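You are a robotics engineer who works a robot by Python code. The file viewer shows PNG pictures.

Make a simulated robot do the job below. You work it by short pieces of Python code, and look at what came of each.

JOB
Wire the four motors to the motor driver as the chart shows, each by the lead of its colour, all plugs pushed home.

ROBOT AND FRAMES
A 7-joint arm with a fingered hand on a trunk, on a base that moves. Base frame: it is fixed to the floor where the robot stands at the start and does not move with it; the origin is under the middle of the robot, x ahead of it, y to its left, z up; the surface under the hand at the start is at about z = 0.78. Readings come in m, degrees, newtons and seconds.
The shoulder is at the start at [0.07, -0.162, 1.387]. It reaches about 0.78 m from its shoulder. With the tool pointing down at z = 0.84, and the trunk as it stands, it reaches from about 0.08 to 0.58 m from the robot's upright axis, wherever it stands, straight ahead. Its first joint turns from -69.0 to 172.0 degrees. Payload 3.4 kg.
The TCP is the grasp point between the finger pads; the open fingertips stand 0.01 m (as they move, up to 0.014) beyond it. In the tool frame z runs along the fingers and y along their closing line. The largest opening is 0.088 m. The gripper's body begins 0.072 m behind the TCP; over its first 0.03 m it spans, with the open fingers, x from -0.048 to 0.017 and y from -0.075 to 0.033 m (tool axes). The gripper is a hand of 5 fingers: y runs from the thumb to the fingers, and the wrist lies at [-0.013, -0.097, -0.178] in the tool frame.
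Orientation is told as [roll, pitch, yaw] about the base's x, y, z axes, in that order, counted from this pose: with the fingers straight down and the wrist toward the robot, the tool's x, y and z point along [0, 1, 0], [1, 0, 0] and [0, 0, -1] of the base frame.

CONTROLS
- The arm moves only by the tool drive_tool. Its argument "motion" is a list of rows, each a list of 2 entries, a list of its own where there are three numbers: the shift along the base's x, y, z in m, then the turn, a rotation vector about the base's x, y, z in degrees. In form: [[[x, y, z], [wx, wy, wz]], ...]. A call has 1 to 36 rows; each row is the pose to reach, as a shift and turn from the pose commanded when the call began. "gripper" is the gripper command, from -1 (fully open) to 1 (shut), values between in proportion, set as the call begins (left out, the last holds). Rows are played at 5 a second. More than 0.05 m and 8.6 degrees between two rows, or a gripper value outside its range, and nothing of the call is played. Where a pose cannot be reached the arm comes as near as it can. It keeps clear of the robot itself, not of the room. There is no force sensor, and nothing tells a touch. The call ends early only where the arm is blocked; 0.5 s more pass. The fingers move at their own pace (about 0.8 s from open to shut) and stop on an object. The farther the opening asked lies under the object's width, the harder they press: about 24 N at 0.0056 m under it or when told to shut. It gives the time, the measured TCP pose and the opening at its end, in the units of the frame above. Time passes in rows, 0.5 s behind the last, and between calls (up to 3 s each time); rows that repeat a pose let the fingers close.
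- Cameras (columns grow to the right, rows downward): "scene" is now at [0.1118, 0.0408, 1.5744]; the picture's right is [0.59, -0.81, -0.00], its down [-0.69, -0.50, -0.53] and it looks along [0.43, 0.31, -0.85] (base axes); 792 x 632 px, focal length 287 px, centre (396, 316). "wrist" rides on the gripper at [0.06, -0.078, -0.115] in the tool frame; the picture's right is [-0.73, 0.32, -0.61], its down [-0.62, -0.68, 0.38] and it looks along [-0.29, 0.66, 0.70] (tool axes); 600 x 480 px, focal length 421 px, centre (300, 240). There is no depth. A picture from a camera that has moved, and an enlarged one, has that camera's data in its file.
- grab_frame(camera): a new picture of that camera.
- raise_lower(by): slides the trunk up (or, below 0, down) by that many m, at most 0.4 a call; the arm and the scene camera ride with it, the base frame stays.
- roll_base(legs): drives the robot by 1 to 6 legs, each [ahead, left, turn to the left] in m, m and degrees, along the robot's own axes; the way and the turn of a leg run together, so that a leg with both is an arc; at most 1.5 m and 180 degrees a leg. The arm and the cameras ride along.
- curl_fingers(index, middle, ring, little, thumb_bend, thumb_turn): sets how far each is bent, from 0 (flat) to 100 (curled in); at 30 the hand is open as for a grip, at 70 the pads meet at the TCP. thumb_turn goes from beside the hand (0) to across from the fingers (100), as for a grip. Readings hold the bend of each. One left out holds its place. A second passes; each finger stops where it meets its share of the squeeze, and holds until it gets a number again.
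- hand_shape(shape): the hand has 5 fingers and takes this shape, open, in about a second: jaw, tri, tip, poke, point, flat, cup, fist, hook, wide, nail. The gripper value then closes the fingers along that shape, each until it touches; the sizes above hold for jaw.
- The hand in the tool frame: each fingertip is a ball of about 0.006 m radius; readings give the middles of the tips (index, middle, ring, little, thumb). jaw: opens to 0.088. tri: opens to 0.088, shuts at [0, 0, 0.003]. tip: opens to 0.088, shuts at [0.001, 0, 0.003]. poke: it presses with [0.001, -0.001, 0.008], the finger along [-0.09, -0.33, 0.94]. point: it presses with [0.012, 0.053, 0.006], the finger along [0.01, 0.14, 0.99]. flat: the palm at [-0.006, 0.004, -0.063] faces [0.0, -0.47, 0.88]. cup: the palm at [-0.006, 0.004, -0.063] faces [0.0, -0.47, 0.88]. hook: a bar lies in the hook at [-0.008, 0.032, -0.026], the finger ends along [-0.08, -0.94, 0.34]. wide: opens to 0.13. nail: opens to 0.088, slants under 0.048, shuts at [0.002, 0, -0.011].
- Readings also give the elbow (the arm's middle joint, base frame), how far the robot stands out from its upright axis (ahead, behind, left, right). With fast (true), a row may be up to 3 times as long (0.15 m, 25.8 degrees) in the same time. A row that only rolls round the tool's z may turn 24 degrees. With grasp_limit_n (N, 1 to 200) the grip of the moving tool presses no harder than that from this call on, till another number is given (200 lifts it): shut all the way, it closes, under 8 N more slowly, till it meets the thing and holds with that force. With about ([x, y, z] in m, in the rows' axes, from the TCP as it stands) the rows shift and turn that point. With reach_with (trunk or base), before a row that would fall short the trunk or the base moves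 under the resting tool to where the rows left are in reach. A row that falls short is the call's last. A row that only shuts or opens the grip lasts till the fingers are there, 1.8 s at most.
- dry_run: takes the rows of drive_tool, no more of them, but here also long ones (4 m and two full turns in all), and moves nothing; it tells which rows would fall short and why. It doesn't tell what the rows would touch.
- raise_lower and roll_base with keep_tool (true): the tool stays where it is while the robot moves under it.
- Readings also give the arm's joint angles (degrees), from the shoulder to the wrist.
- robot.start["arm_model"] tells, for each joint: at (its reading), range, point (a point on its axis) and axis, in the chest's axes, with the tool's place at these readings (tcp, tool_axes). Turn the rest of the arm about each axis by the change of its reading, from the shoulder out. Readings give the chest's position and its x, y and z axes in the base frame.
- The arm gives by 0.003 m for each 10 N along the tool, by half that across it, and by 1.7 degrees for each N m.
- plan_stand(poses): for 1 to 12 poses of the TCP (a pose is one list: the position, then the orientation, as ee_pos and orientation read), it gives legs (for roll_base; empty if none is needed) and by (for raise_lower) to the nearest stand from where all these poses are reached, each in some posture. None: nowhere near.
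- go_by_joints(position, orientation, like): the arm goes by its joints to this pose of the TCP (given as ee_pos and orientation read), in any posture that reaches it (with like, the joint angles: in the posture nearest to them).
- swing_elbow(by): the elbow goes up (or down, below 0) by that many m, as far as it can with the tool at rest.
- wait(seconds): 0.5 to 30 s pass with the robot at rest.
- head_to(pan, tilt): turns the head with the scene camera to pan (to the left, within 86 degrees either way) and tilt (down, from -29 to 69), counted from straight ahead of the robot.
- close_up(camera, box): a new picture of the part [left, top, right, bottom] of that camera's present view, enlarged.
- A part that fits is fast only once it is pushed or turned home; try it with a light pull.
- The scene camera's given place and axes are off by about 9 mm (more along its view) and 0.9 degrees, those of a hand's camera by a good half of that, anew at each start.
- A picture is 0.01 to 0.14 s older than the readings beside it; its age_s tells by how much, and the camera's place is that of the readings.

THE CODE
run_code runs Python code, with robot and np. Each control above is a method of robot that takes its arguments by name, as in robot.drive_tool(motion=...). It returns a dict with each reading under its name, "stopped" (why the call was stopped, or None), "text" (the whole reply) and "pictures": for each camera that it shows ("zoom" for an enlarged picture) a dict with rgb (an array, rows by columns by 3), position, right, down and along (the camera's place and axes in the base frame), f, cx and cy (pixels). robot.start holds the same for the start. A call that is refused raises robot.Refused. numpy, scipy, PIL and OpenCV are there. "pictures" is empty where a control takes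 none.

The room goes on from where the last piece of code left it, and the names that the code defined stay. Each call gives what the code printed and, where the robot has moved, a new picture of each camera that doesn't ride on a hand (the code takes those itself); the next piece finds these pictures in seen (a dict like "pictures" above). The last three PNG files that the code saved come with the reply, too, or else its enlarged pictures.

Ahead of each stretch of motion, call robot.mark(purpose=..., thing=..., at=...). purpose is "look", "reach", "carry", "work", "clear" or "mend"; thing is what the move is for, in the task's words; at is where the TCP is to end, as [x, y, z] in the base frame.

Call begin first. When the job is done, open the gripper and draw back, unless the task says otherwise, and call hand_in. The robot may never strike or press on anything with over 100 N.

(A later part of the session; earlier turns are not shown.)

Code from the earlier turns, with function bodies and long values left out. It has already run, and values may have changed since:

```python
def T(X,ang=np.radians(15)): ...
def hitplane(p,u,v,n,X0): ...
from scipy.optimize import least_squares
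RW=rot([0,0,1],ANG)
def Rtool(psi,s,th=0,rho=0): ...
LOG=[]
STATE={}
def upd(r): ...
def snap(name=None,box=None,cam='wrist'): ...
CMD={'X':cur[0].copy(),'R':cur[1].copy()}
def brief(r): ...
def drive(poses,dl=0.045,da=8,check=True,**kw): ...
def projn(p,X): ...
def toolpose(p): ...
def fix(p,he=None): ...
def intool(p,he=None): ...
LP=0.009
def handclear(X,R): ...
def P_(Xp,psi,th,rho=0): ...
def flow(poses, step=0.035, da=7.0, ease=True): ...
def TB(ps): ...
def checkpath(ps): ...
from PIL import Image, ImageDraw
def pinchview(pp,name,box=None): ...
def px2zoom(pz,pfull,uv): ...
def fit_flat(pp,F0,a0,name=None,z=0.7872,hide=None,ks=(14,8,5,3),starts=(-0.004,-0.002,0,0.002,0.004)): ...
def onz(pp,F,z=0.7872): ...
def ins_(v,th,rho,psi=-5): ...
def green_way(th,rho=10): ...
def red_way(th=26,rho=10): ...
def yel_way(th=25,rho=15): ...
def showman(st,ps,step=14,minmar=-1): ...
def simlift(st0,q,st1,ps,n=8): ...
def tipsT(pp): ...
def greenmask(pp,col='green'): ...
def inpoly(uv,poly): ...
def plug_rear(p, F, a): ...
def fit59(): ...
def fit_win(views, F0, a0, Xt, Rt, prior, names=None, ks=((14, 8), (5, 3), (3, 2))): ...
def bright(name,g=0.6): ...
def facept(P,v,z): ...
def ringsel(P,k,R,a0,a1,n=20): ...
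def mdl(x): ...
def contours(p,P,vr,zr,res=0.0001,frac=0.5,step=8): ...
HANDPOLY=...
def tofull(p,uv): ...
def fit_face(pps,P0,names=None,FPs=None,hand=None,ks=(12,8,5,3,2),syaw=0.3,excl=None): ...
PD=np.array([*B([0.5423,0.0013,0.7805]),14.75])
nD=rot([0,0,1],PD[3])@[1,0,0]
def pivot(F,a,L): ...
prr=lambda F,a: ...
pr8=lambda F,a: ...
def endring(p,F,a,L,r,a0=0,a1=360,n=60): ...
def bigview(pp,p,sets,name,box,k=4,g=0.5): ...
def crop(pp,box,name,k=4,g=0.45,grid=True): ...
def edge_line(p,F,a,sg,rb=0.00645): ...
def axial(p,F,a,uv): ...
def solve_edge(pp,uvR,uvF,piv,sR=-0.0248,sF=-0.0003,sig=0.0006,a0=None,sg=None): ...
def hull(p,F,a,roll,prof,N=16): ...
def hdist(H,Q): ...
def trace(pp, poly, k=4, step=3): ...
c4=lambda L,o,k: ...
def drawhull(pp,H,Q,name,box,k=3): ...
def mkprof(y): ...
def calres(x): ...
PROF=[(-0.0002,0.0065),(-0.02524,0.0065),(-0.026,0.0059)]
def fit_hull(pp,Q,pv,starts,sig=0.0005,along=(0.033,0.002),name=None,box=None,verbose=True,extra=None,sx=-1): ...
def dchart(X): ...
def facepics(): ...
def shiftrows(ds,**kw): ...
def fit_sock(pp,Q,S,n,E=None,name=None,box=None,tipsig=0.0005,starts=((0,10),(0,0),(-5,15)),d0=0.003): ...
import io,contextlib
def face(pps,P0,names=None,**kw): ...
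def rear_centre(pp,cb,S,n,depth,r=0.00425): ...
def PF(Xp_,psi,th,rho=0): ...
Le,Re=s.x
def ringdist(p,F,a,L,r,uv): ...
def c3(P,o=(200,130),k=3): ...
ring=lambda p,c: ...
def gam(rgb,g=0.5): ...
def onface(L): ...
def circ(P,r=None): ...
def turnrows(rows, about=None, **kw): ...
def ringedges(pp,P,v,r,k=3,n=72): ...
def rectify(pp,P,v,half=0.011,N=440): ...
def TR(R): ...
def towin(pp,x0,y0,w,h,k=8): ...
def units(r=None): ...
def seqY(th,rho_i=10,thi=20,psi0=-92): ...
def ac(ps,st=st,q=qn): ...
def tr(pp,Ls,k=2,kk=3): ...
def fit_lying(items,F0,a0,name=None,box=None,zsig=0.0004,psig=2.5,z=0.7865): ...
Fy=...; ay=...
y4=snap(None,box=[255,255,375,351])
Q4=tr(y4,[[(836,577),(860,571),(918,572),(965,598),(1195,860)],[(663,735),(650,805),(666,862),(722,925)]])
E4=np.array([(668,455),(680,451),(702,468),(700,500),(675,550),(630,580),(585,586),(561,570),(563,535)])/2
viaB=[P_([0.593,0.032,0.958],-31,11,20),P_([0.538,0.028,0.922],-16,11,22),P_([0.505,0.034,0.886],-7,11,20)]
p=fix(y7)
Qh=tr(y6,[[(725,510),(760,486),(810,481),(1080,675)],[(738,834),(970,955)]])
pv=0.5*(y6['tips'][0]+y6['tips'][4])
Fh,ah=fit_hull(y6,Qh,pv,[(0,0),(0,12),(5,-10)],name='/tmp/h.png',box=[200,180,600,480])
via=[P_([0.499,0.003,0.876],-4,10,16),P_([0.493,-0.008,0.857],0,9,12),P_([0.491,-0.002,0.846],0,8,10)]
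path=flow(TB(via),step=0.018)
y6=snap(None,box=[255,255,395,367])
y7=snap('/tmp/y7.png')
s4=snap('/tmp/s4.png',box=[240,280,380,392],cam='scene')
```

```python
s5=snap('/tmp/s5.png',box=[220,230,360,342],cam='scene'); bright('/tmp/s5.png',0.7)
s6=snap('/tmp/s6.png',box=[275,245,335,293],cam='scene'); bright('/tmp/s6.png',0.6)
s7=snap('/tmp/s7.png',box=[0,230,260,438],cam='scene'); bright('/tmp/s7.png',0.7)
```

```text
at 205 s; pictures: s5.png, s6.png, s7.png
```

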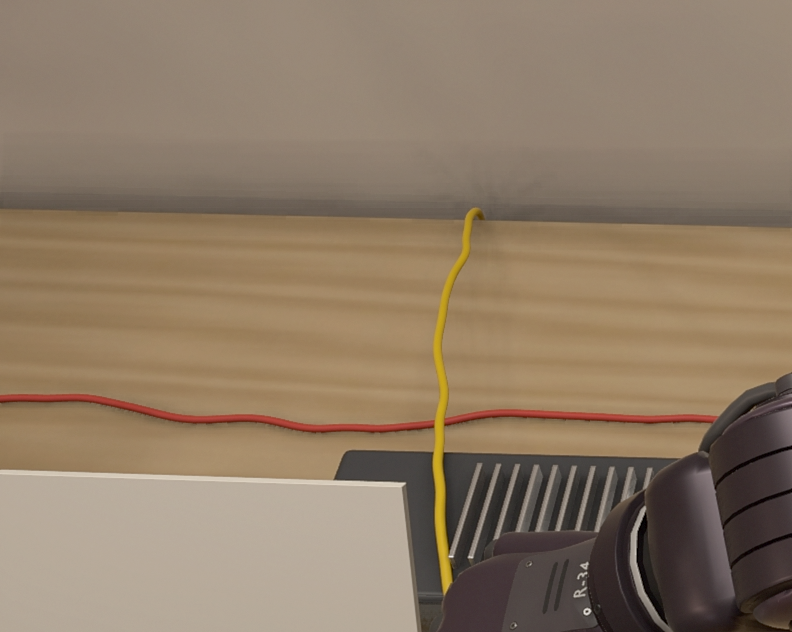

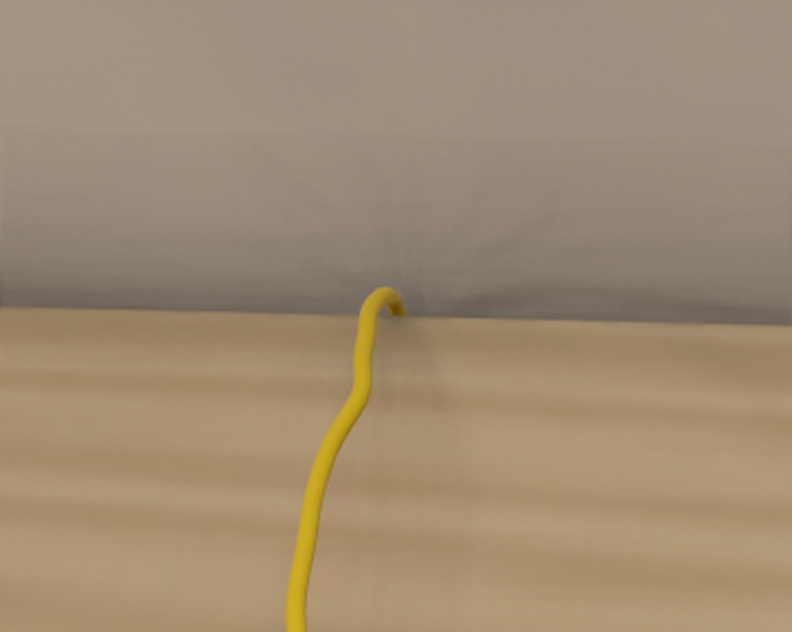

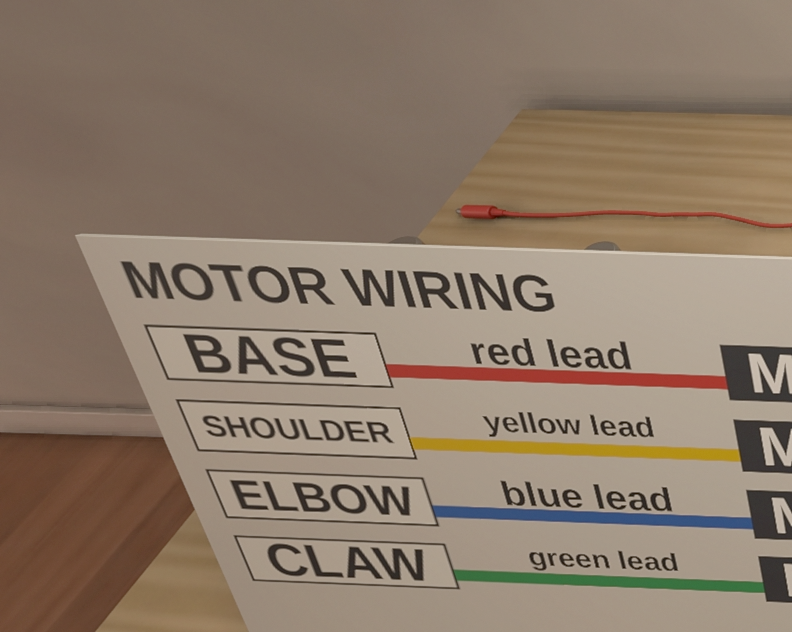

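```python
for uv in [(10,433),(155,440)]: print('floor/wall',T(hitplane(s7,*uv,[0,0,1],[0,0,0])))
print('cord at edge',T(hitplane(s6,365,315,[0,0,1],[0,0,0.783])),'apex',T(hitplane(s6,385,290,[0,0,1],[0,0,0.78])))
via=[P_([0.50,0.02,0.875],0,8,12),P_([0.535,0.09,0.90],5,6,16),P_([0.552,0.165,0.895],8,5,18),P_([0.535,0.165,0.868],8,5,16)]
via2=[P_([0.50,0.115,0.855],6,5,16),P_([0.49,0.078,0.835],0,8,12)]
for p_ in via+via2: print(handclear(*p_))
path=flow(TB(via)); checkpath(path); checkpath(flow(TB(via+via2)))
```

```text
floor/wall [0.8564 1.9739 0.    ]
floor/wall [0.8509 1.7033 0.    ]
cord at edge [0.8555 0.1383 0.783 ] apex [0.8682 0.1372 0.78  ]
{'cam': 48, 'bar': 72, 'little': 38, 'palm': 46, 'fing': 40}
{'cam': 55, 'bar': 80, 'little': 57, 'palm': 57, 'fing': 29}
{'cam': 54, 'bar': 75, 'little': 76, 'palm': 56, 'fing': 32}
{'cam': 31, 'bar': 52, 'little': 60, 'palm': 32, 'fing': 15}
{'cam': 43, 'bar': 54, 'little': 23, 'palm': 30, 'fing': 32}
{'cam': 25, 'bar': 51, 'little': 18, 'palm': 21, 'fing': 24}
10 rows; end q [ 64.  41. -84.  73.  97. -22. -34.] margin 32 armclear 0.059 err 0.0000 {'cam': 31, 'bar': 52, 'little': 27, 'palm': 32, 'fing': 15}
14 rows; end q [ 48.  54. -76. 100.  36. -28.  23.] margin 32 armclear 0.040 err 0.0000 {'cam': 21, 'bar': 42, 'little': 18, 'palm': 21, 'fing': 13}
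at 205 s; pictures: none, as the robot has not moved
```

```python
robot.mark(purpose='mend',thing='yellow cord, laid to the left of the driver',at=[float(x) for x in path[-1][0]])
r=drive(path,dl=0.049,da=8.5)
y6=snap(None,box=[255,255,395,367]); pinchview(y6,'/tmp/y6.png'); print(y6['tips'][[0,4]])
y7=snap('/tmp/y7.png'); bright('/tmp/y7.png'); s4=snap('/tmp/s4.png',box=[220,240,380,368],cam='scene')
```

```text
t 207.1 stopped None tcp(T) [0.5367 0.1703 0.8574] ori [-5.2, -16.1, 113.1] w 0.0017 q [63.8, 40.6, -84.0, 72.8, 94.8, -22.0, -31.5]
   elbow(T) [ 0.4976 -0.2125  1.0839] base [0.0981, -0.2015, 64.7] chest z 1.1928 bend [75.0, 98.0, 99.0, 100.0, 50.0, 100.0]
[[ 0.0033  0.005  -0.0103]
 [ 0.002  -0.0105 -0.0104]]
at 208 s; pictures: scene, y6.png, y7.png, s4.png
```

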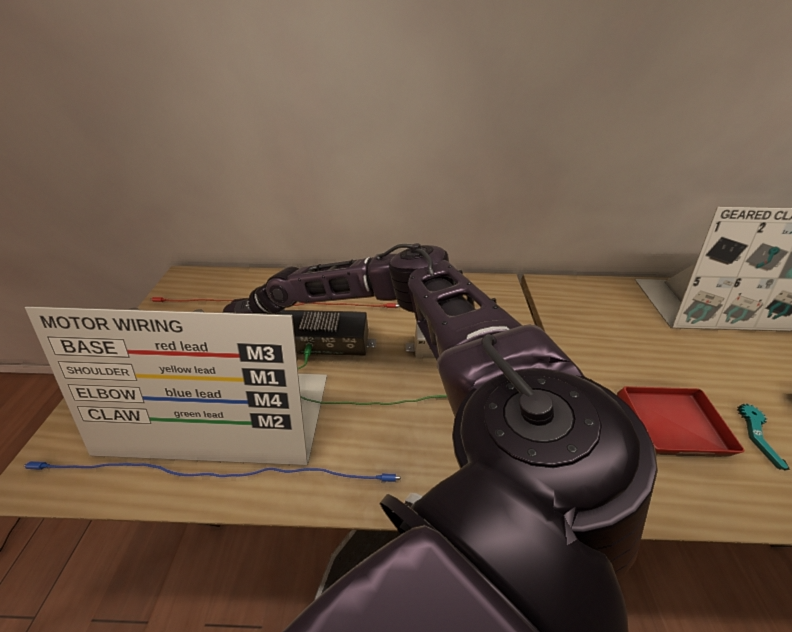

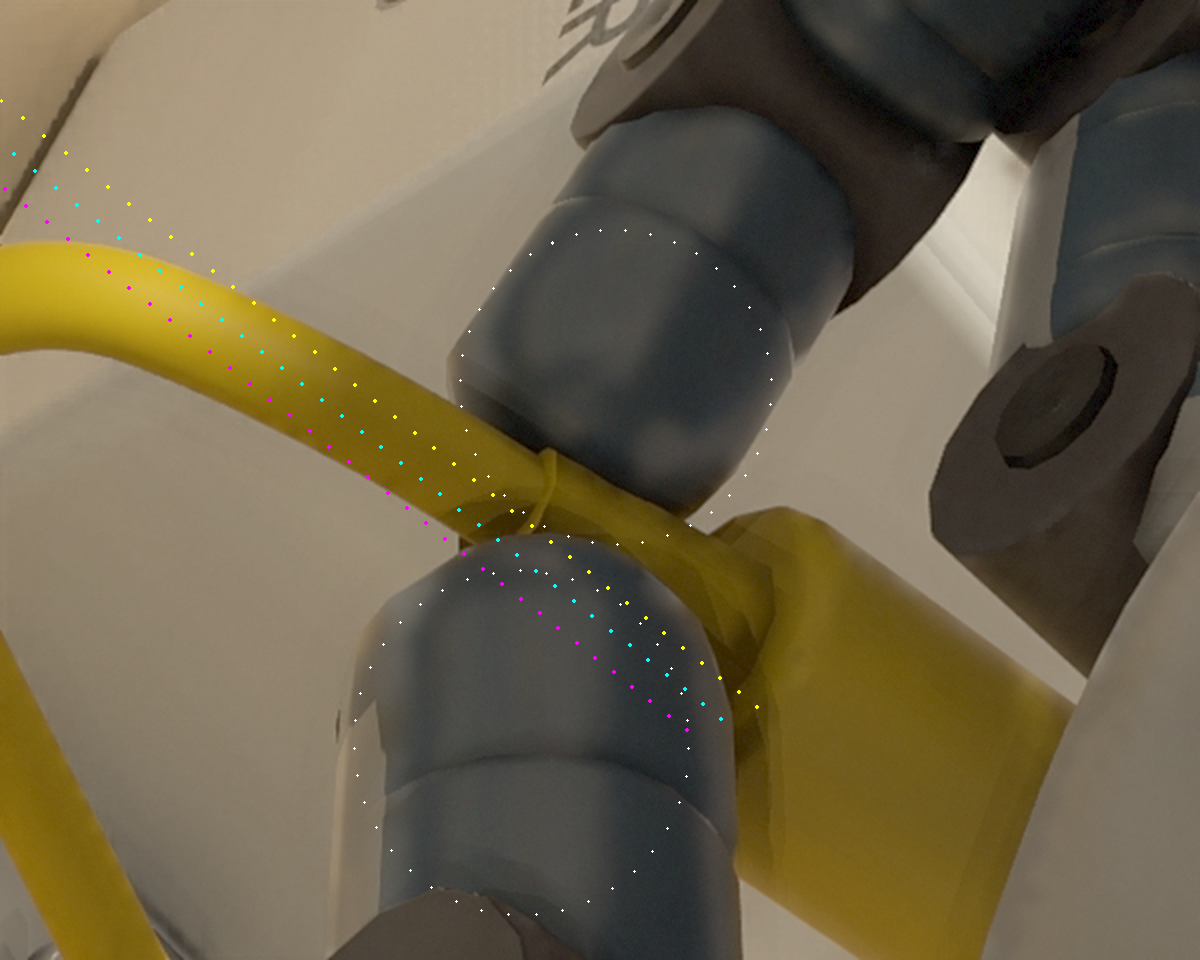

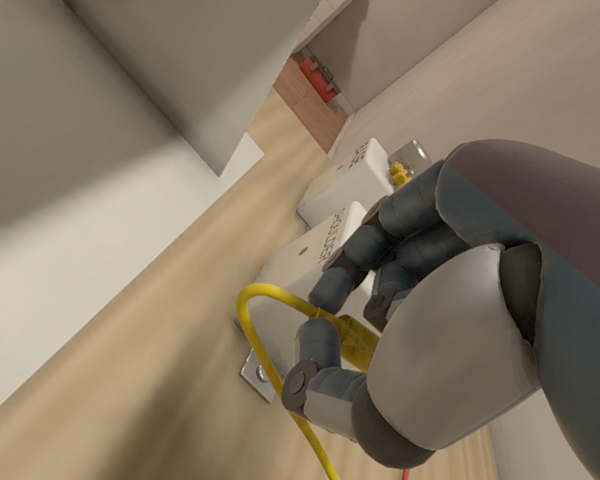

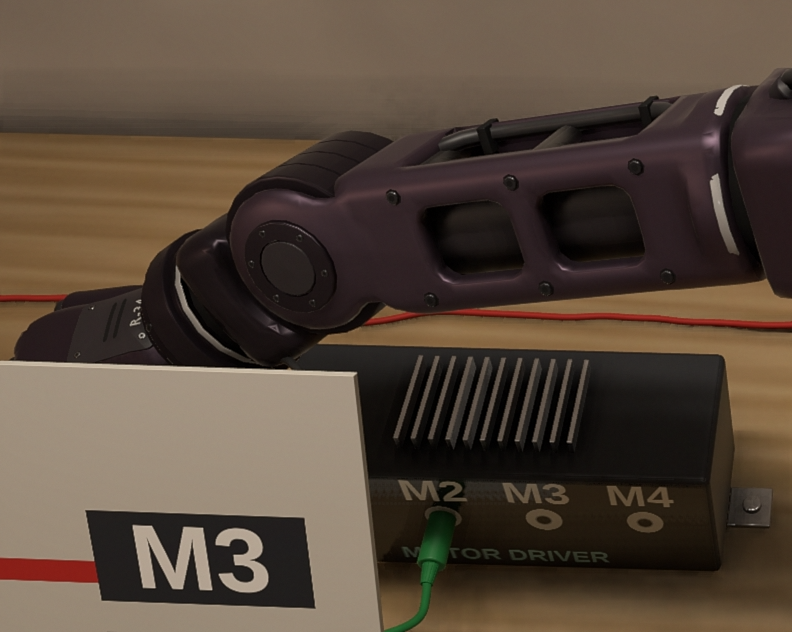

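```python
y8=snap(None,box=[295,295,395,375]); gam(y8['rgb'],0.6).resize((1200,960),Image.BICUBIC).save('/tmp/y8.png')
```

```text
at 208 s; pictures: y8.png
```

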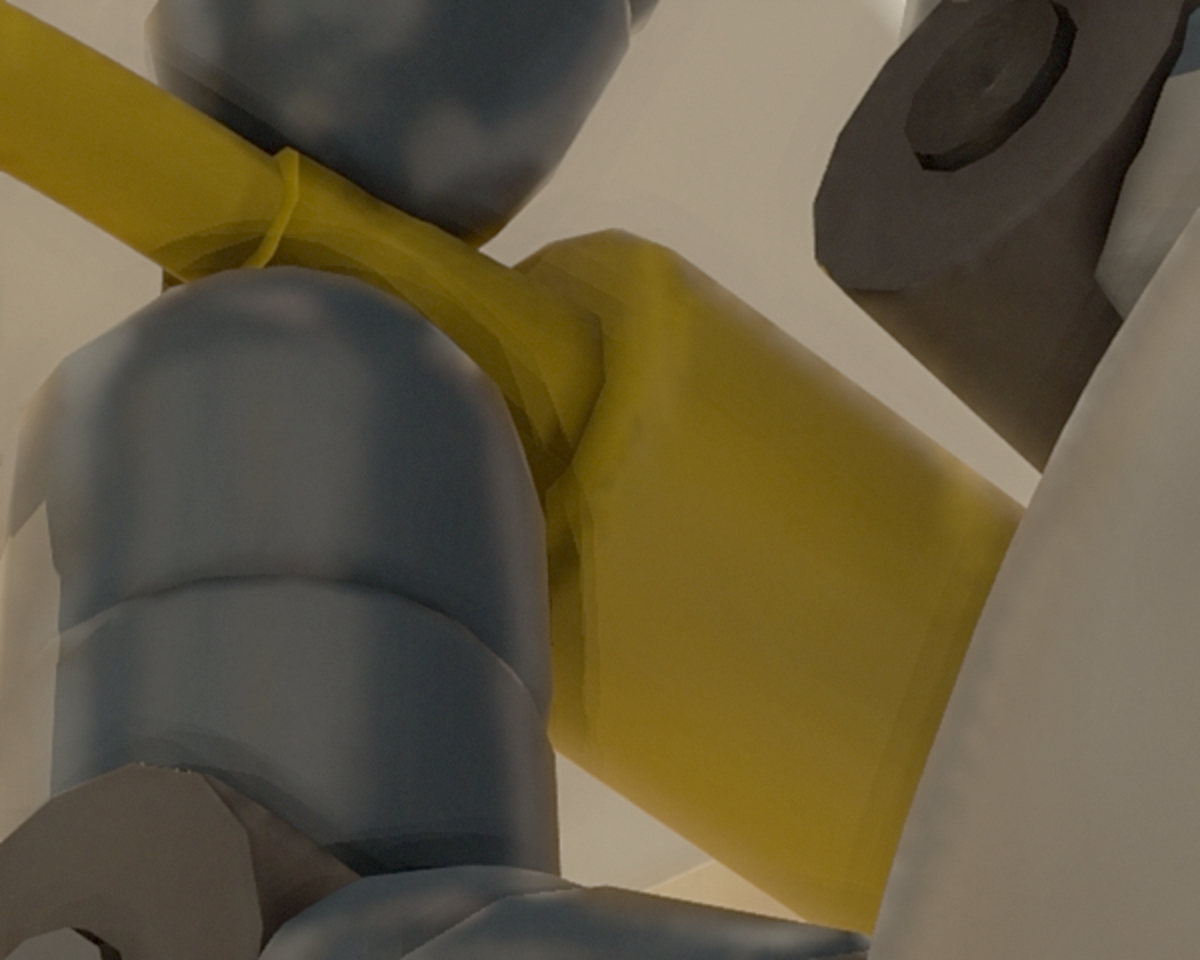

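```python
with contextlib.redirect_stdout(io.StringIO()): F,a=fit_lying([(y4,Q4,E4)],Fy,ay,zsig=0.003)
Rt4=np.array([(898,650),(899,700),(868,755),(800,805),(745,808)])/2
s=least_squares(lambda x:ringdist(fix(y4),F,a,x[1],x[0],Rt4),[0.004,0.026],x_scale=1e-3); print(s.x,s.fun.round(1))
s=least_squares(lambda x:ringdist(fix(y4),F,a,0.026,x[0],Rt4),[0.004],x_scale=1e-3); print(s.x,s.fun.round(1)); Rr_=s.x[0]
def fit_hand2(pp,Q,E=None,Er=None,sx=-1,name=None,box=None,sig=0.0012,starts=((0,0),(0,12),(5,-10),(-5,20)),pv=None,we=0.3):
    p=intool(pp); pv=0.5*(pp['tips'][0]+pp['tips'][4]) if pv is None else pv
    def extra(F,a): return np.r_[ringdist(p,F,a,Le,Re,E)*we if E is not None else [],ringdist(p,F,a,0.026,Rr_,Er)*we if Er is not None else []]
    F,a=fit_hull(pp,Q,pv,starts,sig=sig,extra=extra,sx=sx,along=(0.033,0.003))
    if name: drawhull(pp,hull(p,F,a,0,PROF,N=48),np.vstack([Q,projn(p,endring(p,F,a,Le,Re)[0]),projn(p,endring(p,F,a,0.026,Rr_)[0])]),name,box or [0,0,600,480],k=2)
    aw=T(toolpose(pp)[1]@a); print('world yaw %.1f pitch %.1f'%(np.degrees(np.arctan2(aw[1],aw[0])),np.degrees(np.arcsin(aw[2]))))
    return F,a
Qh=tr(y8,[[(517,265),(552,243),(612,228),(668,247),(1020,505)],[(558,750),(805,920)]])
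Eh=np.array([(278,155),(287,149),(298,153),(297,200),(280,240),(262,266),(162,270),(162,285)])/2
Er=np.array([(598,320),(604,375),(575,460),(545,490)])/2
Fh,ah=fit_hand2(y8,Qh,Eh,Er,name='/tmp/h.png')
```

```text
[0.0038 0.0262] [ 0.5  0.3 -0.1  0.3 -1. ]
[0.0036] [ 2.1 -0.2 -1.4 -0.6 -0.4]
cost 9.74 F [-0.0303  0.0004 -0.0094] yaw/pitch [5.2 1.7] tip [-0.0393  0.0012 -0.0091] along 0.0331 off [ 0.   0.2 -0. ]
world yaw 12.1 pitch 4.7
at 208 s; pictures: h.png
```

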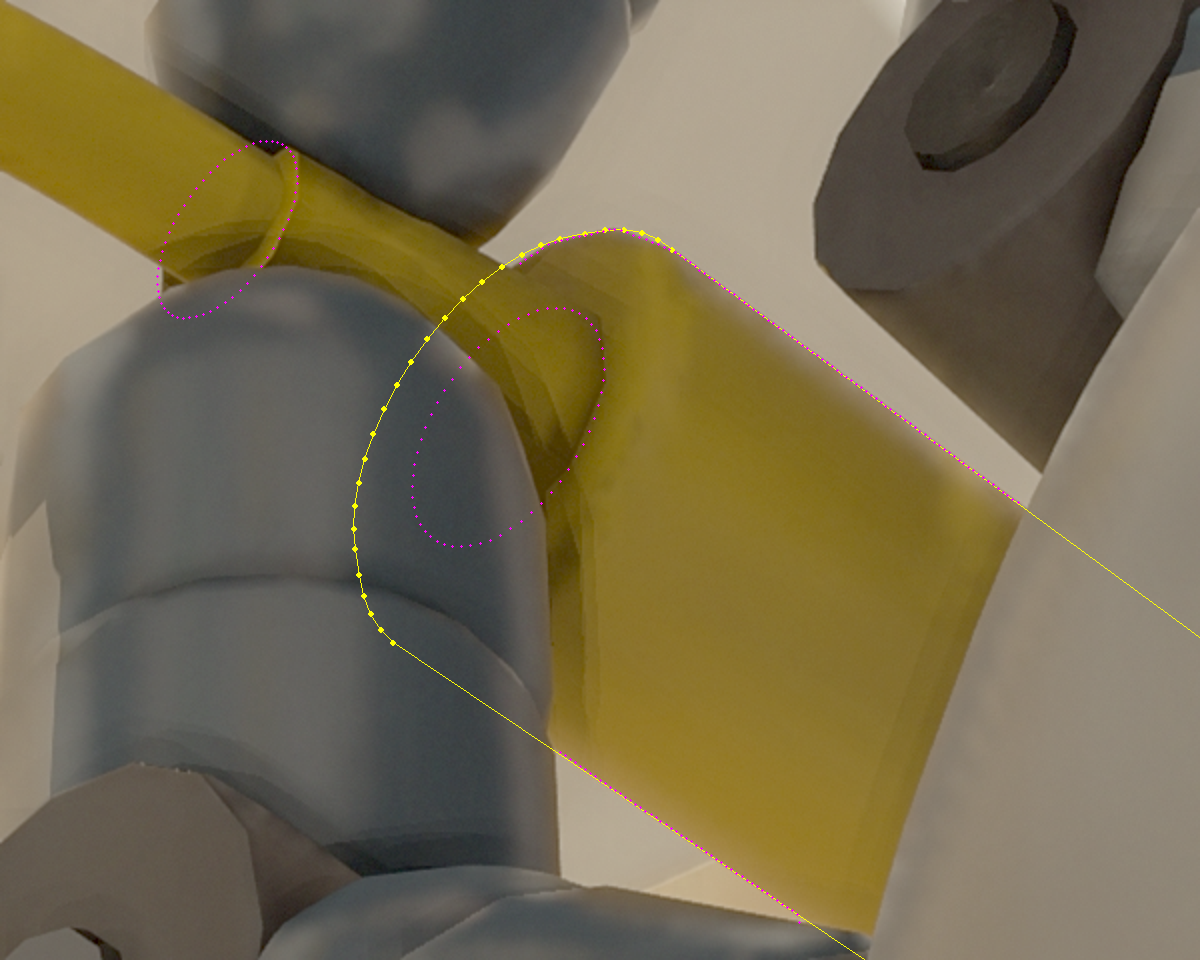

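```python
S1_=facept(PD,0.072,0.045)
def aim(S,gap,psi,th,rho,Fh,ah,n=None,s=-1):
    n=nD if n is None else n
    R=RW@Rtool(psi,s,th,rho); return S-gap*n-R@(Fh+LP*ah),R
Xe,Re_=aim(S1_,0.010,-4,9,8,Fh,ah); print(T(Xe),T(Re_@ah),handclear(T(Xe),RW.T@Re_))
via2=TB([P_([0.505,0.135,0.855],7,5,16),P_([0.492,0.095,0.838],2,7,12)])+[(Xe,Re_)]
path=flow(via2,step=0.025); checkpath(path)
robot.mark(purpose='carry',thing='yellow lead\'s right plug to M1',at=[float(x) for x in aim(S1_,-0.0027,-4,9,8,Fh,ah)[0]])
```

```text
[0.4954 0.0768 0.8103] [0.9905 0.0026 0.1377] {'cam': 22, 'bar': 49, 'little': 14, 'palm': 20, 'fing': 21}
8 rows; end q [ 46.  51. -74. 100.  32. -35.  27.] margin 44 armclear 0.031 err 0.0000 {'cam': 19, 'bar': 38, 'little': 14, 'palm': 18, 'fing': 13}
at 208 s; pictures: none, as the robot has not moved
```

```python
r=drive(path,dl=0.049,da=8.5)
y7=snap('/tmp/y7.png'); bright('/tmp/y7.png')
y8=snap(None,box=[295,295,395,375]); gam(y8['rgb'],0.6).resize((1200,960),Image.BICUBIC).save('/tmp/y8.png')
fp=[snap(None,box=[215,368,355,480]),snap(None,box=[310,384,430,480])]
Pn=face(fp,PD,['/tmp/f0.png'],hand=HANDPOLY); print(units())
```

```text
t 210.2 stopped None tcp(T) [0.4958 0.0775 0.8108] ori [-8.7, -7.8, 100.8] w 0.0017 q [46.3, 50.5, -74.0, 99.9, 32.2, -36.6, 27.1]
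   elbow(T) [ 0.487  -0.2914  1.0534] base [0.0981, -0.2015, 64.7] chest z 1.1938 bend [75.0, 97.0, 99.0, 100.0, 50.0, 100.0]
face [0.5416 0.0011 0.7809] 14.85 n [36, 36] med 0.21 sd mm [0.44 0.31 0.35]
[  -0.2    0.5 -111.6]
at 210 s; pictures: scene, y7.png, y8.png, f0.png
```

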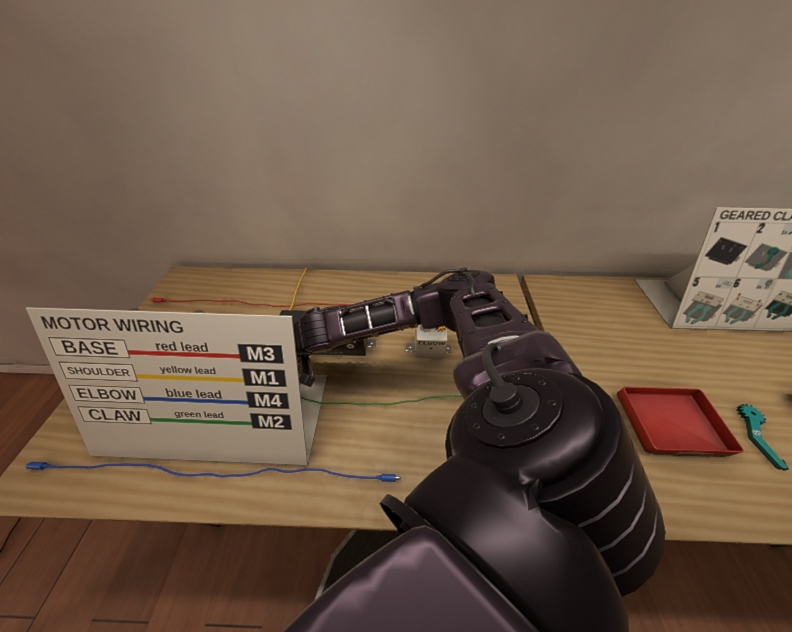

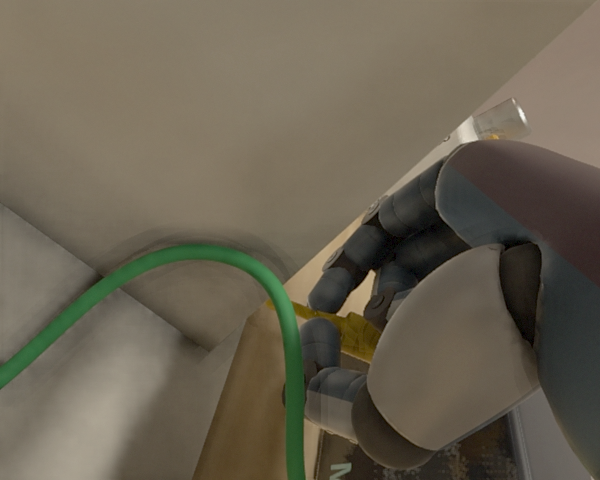

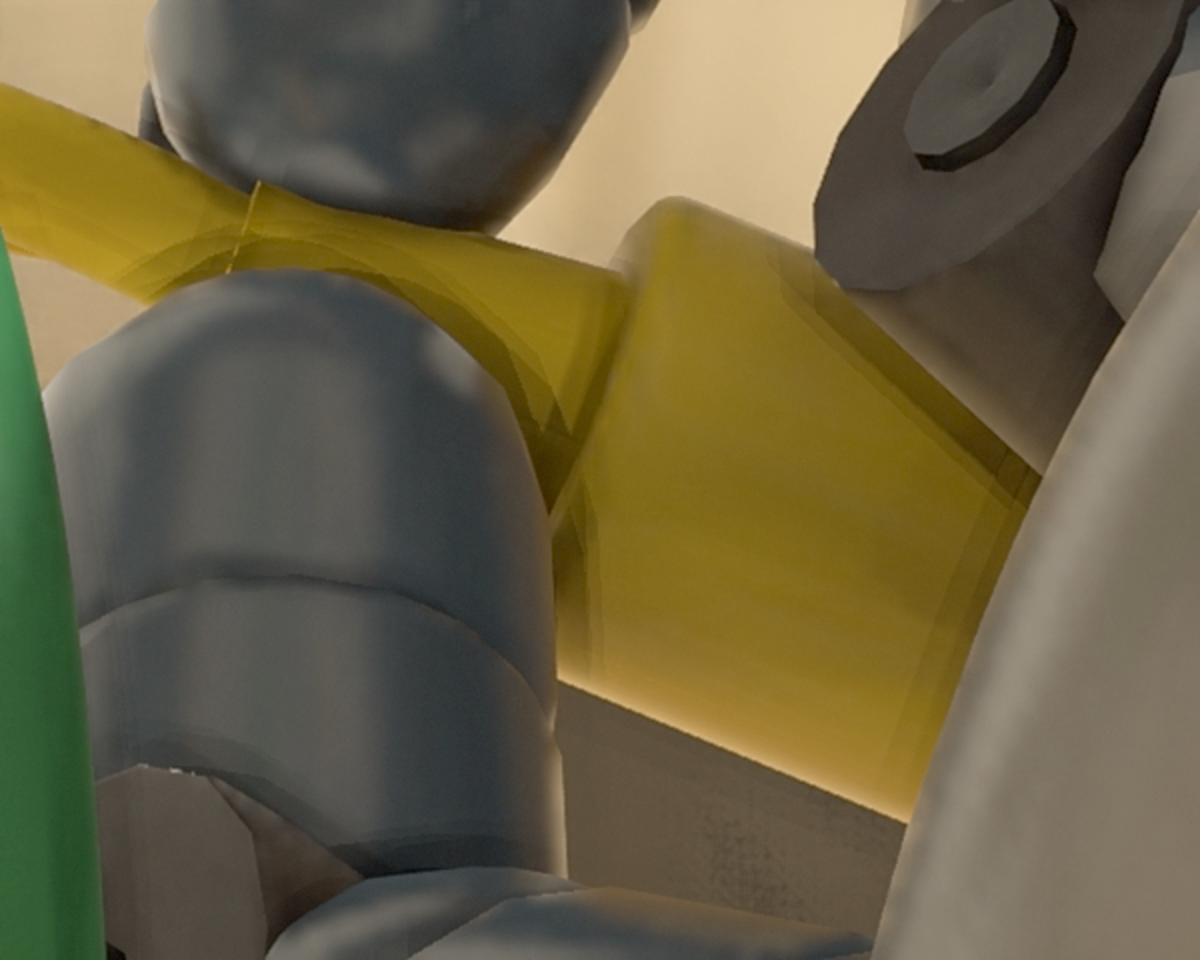

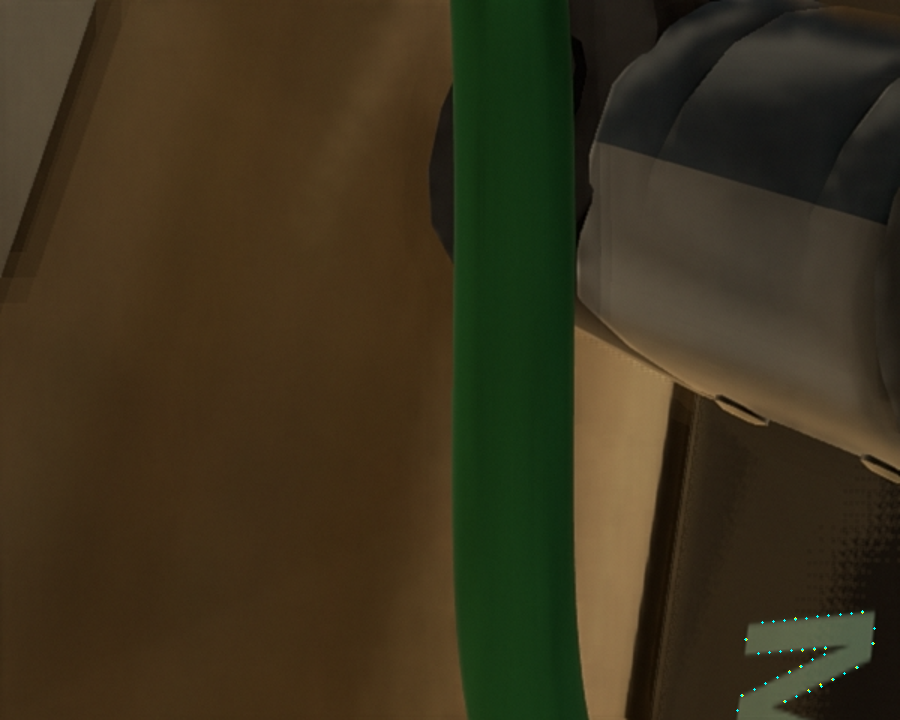

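```python
Qh=tr(y8,[[(615,258),(630,228),(662,198),(682,196),(808,247)],[(560,681),(903,821)]])
Eh=np.array([(259,182),(246,225),(228,272)])/2
Er=np.array([(622,275),(628,300),(600,400),(575,455)])/2
Fh,ah=fit_hand2(y8,Qh,Eh,Er,name='/tmp/h.png',starts=((0,0),(0,-30),(5,-15)))
print(STATE['fingertips'],STATE['bend'])
print([(i,pp['tips'][2].round(4).tolist()) for i,pp in enumerate(LOG[:48]) if i==0 or not np.allclose(pp['tips'][2],LOG[i-1]['tips'][2])])
```

```text
cost 12.47 F [-0.0278 -0.0018 -0.0243] yaw/pitch [  2.1 -24.5] tip [-0.036  -0.0014 -0.028 ] along 0.0327 off [-0.2 -0.4  0.4]
cost 21.79 F [-0.0265 -0.0036 -0.0272] yaw/pitch [ -2.7 -33.2] tip [-0.034  -0.004  -0.0322] along 0.0327 off [-1.2  0.5  1.8]
world yaw -6.8 pitch 33.2
[[0.0033, 0.005, -0.0103], [-0.0068, -0.0033, -0.0449], [-0.0206, -0.0047, -0.0522], [-0.0316, -0.0063, -0.0559], [0.0009, -0.0102, -0.0119]] [75.0, 97.0, 99.0, 100.0, 50.0, 100.0]
[(0, [-0.0212, -0.0058, -0.0463]), (21, [-0.0211, -0.0052, -0.0547]), (25, [-0.0211, -0.0032, -0.0549]), (26, [-0.0212, -0.0035, -0.0534]), (27, [-0.0207, -0.0063, -0.0504]), (28, [-0.0211, -0.0073, -0.048]), (30, [-0.0212, -0.0068, -0.0473]), (33, [-0.0218, -0.0061, -0.0458]), (34, [-0.0211, -0.006, -0.0499]), (35, [-0.0202, -0.0035, -0.0542])]
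at 210 s; pictures: h.png
```

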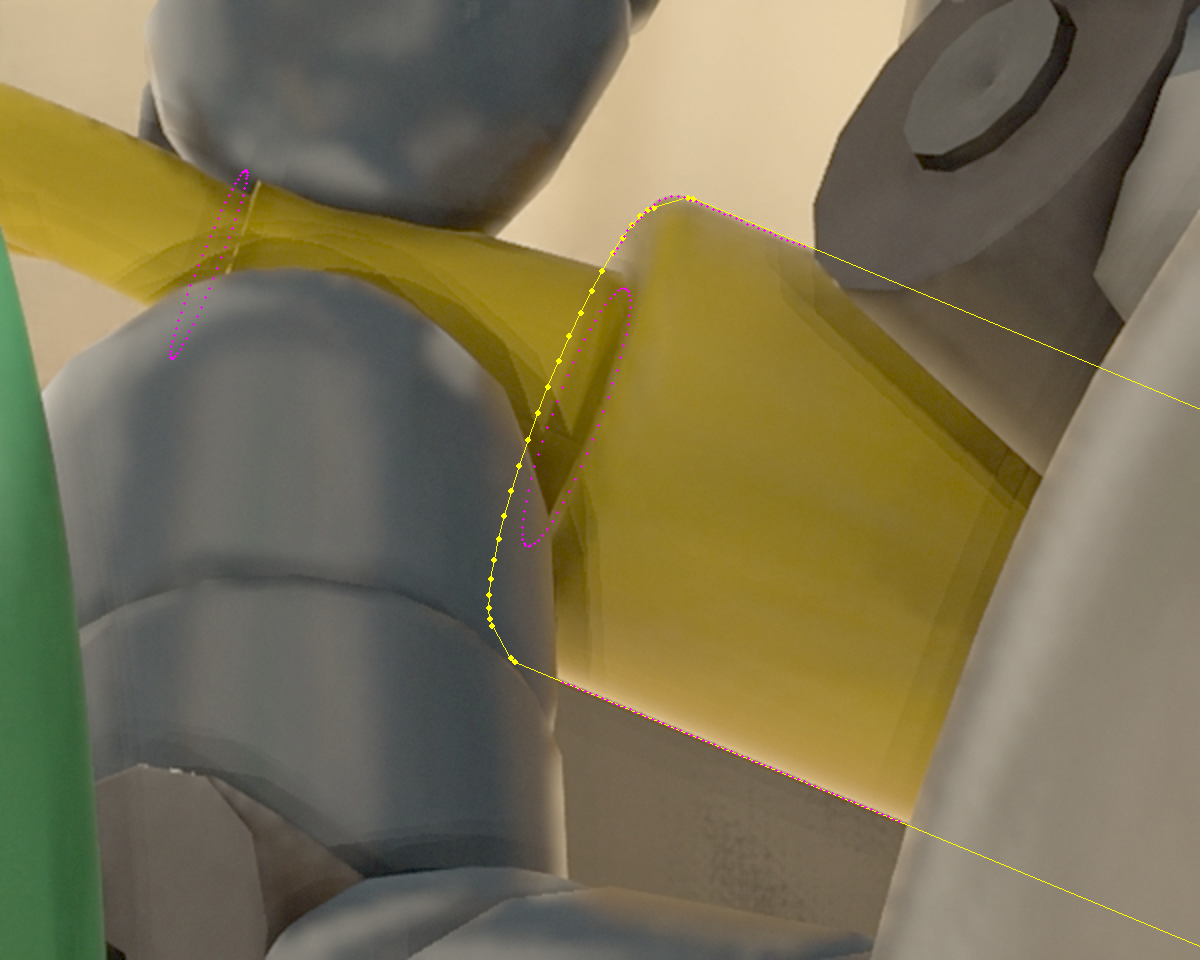

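```python
robot.mark(purpose='mend',thing='yellow lead\'s right plug, levelled in the pinch',at=[float(x) for x in CMD['X']])
r=upd(robot.curl_fingers(ring=82)); brief(r); print(STATE['fingertips'])
y7=snap('/tmp/y7.png'); bright('/tmp/y7.png')
y8=snap(None,box=[295,295,395,375]); gam(y8['rgb'],0.6).resize((1200,960),Image.BICUBIC).save('/tmp/y8.png')
```

```text
t 211.1 stopped None tcp(T) [0.4967 0.0774 0.8113] ori [-8.9, -7.8, 101.0] w 0.0003 q [46.3, 50.6, -74.1, 99.8, 32.4, -36.5, 26.9]
   elbow(T) [ 0.4856 -0.2928  1.0526] base [0.0981, -0.2015, 64.7] chest z 1.1938 bend [75.0, 97.0, 96.0, 100.0, 50.0, 100.0]
[[0.0033, 0.005, -0.0103], [-0.0068, -0.0033, -0.0449], [-0.021, -0.0053, -0.0467], [-0.0316, -0.0063, -0.0559], [0.0009, -0.0102, -0.0119]]
at 211 s; pictures: scene, y7.png, y8.png
```

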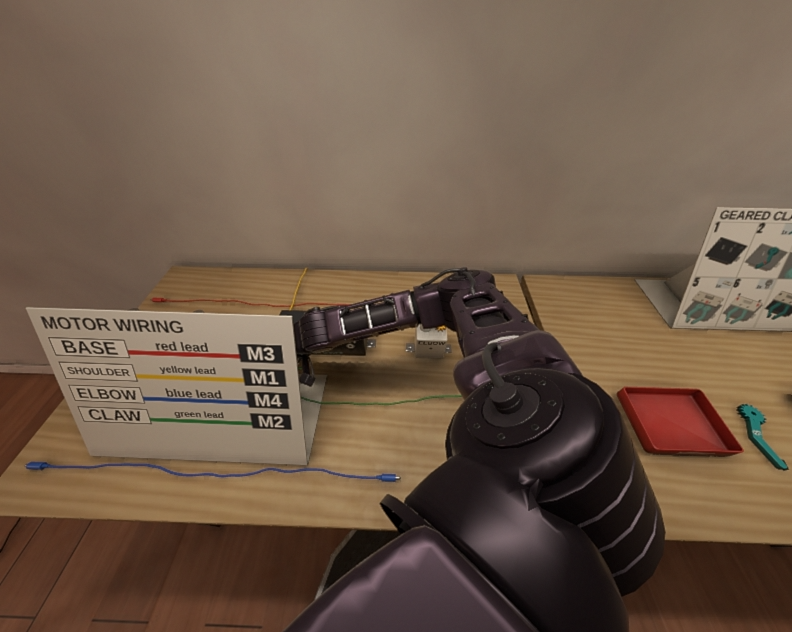

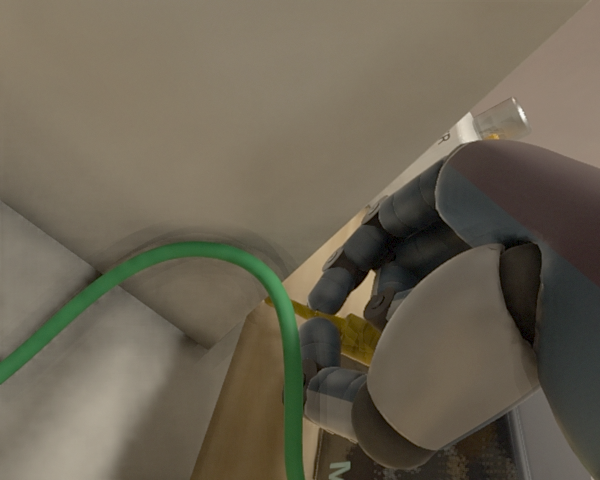

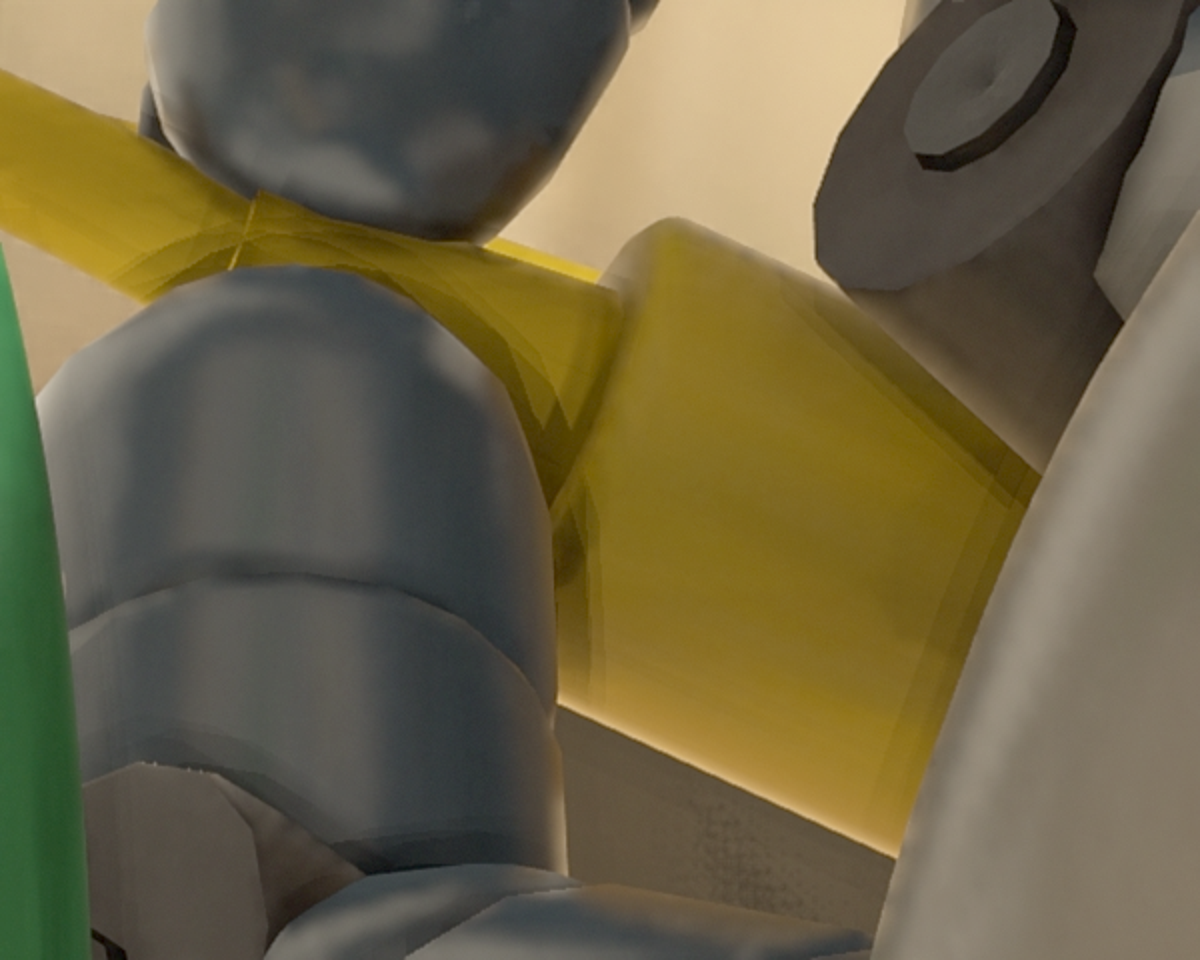

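```python
r=robot.grab_frame(camera='wrist'); print(r['text'][:900])
y8=snap(None,box=[295,295,395,375]); gam(y8['rgb'],0.6).resize((1200,960),Image.BICUBIC).save('/tmp/y8.png')
y9=snap(None,box=[230,250,350,346]); gam(y9['rgb'],0.6).resize((1200,960),Image.BICUBIC).save('/tmp/y9.png')
s5=snap('/tmp/s5.png',box=[250,245,350,325],cam='scene'); bright('/tmp/s5.png',0.7)
```

```text
taken
at 211 s; pictures: y8.png, y9.png, s5.png
```

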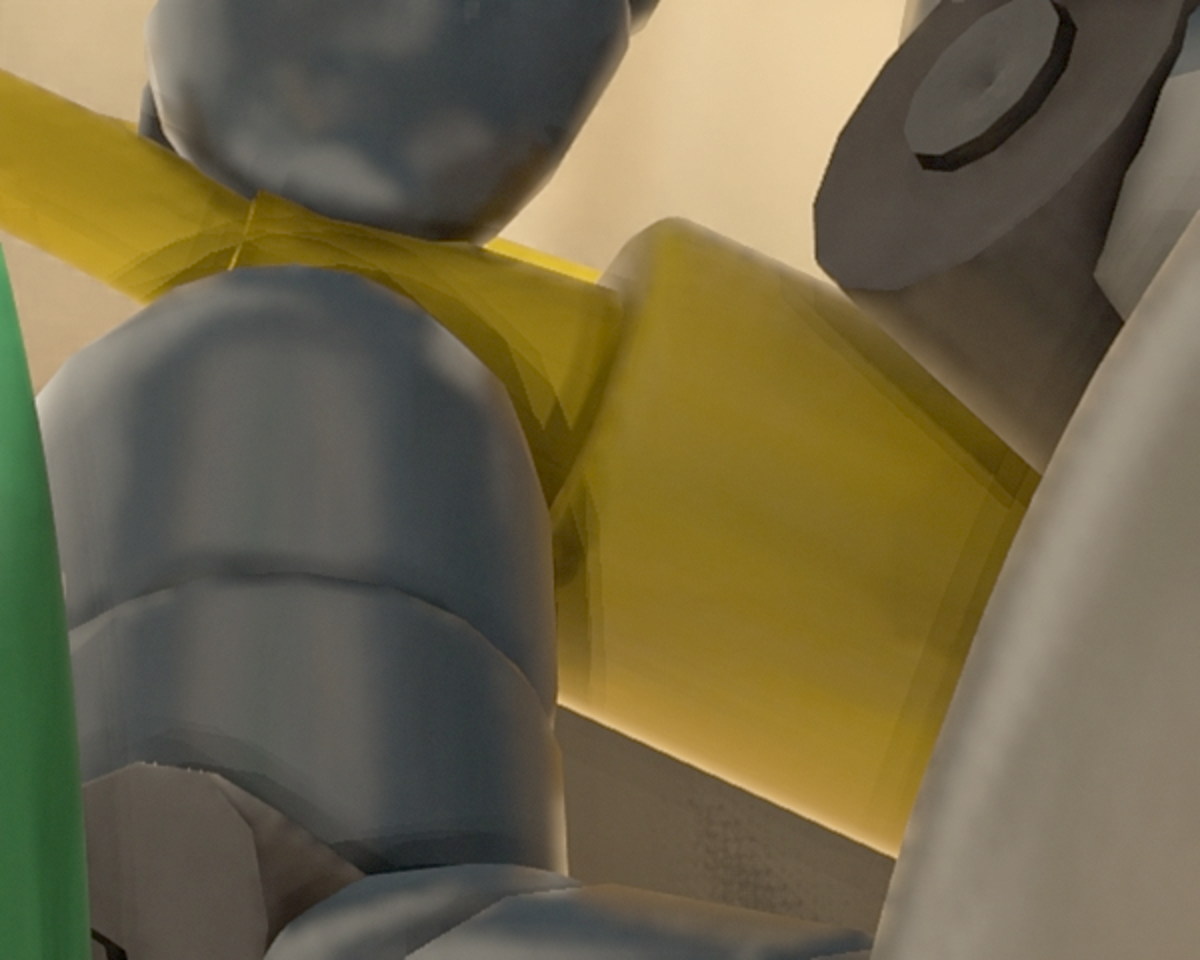

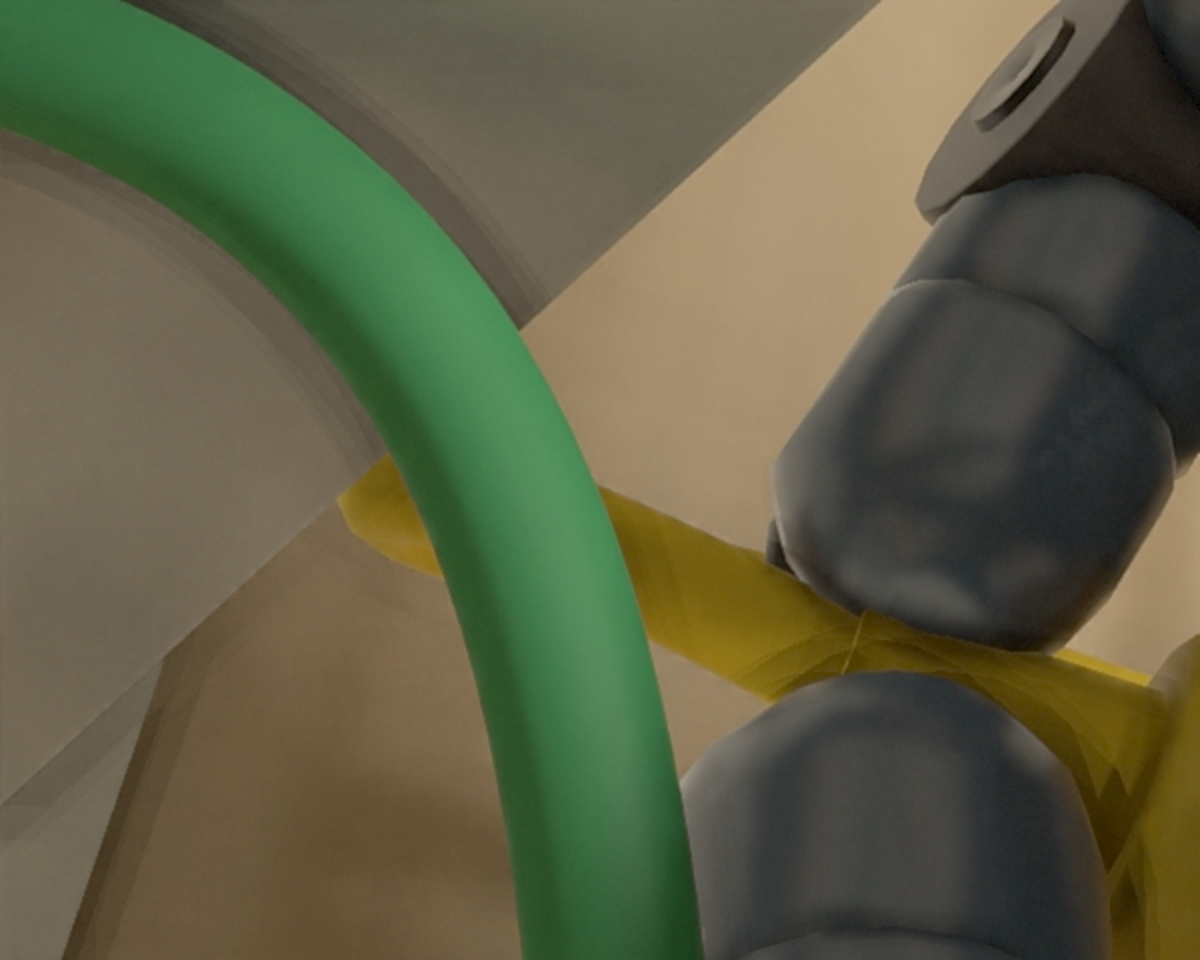

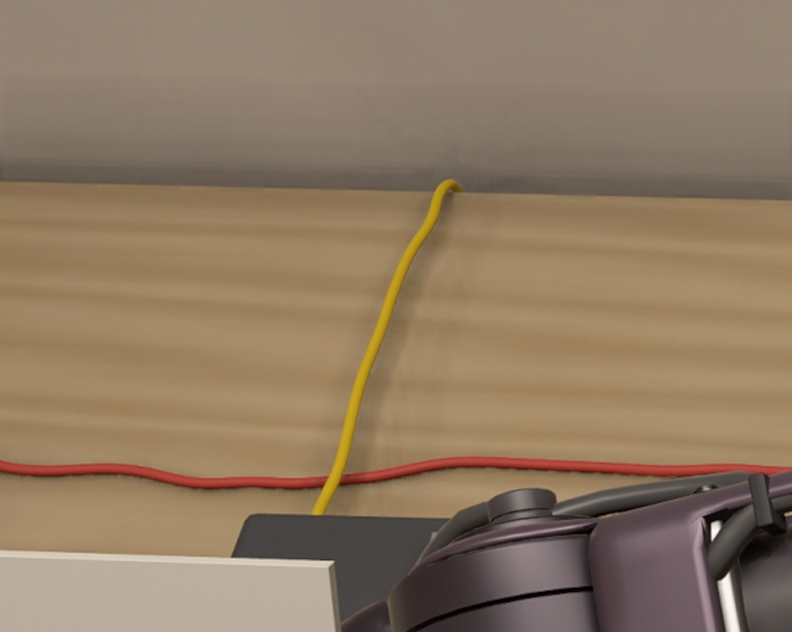

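```python
r=shiftrows([[0.0015,0,0.001],[0.003,0,0.002]],grasp_limit_n=10); print(STATE['fingertips'])
if STATE['bend'][2]>84:
    r=upd(robot.curl_fingers(ring=82)); brief(r); print(STATE['fingertips'])
y7=snap('/tmp/y7.png'); bright('/tmp/y7.png')
y8=snap(None,box=[295,295,395,375]); gam(y8['rgb'],0.6).resize((1200,960),Image.BICUBIC).save('/tmp/y8.png')
```

```text
t 211.9 stopped None tcp(T) [0.4983 0.077  0.8135] ori [-8.7, -7.8, 101.0] w 0.0002 q [46.8, 50.8, -74.2, 99.6, 33.3, -36.3, 26.3]
   elbow(T) [ 0.4831 -0.2897  1.0511] base [0.0981, -0.2015, 64.7] chest z 1.1938 bend [75.0, 97.0, 93.0, 100.0, 50.0, 100.0]
[[0.0033, 0.005, -0.0103], [-0.0068, -0.0033, -0.0449], [-0.0205, -0.0062, -0.0441], [-0.0316, -0.0063, -0.0559], [0.0009, -0.0102, -0.0119]]
t 212.9 stopped None tcp(T) [0.4982 0.0768 0.8134] ori [-8.7, -7.8, 101.0] w 0.0002 q [46.8, 50.8, -74.2, 99.6, 33.2, -36.3, 26.3]
   elbow(T) [ 0.4831 -0.2897  1.0511] base [0.0981, -0.2015, 64.7] chest z 1.1938 bend [75.0, 97.0, 91.0, 100.0, 50.0, 100.0]
[[0.0033, 0.005, -0.0103], [-0.0068, -0.0033, -0.0449], [-0.0209, -0.0093, -0.0388], [-0.0316, -0.0063, -0.0559], [0.0025, -0.0093, -0.012]]
at 213 s; pictures: scene, y7.png, y8.png
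```

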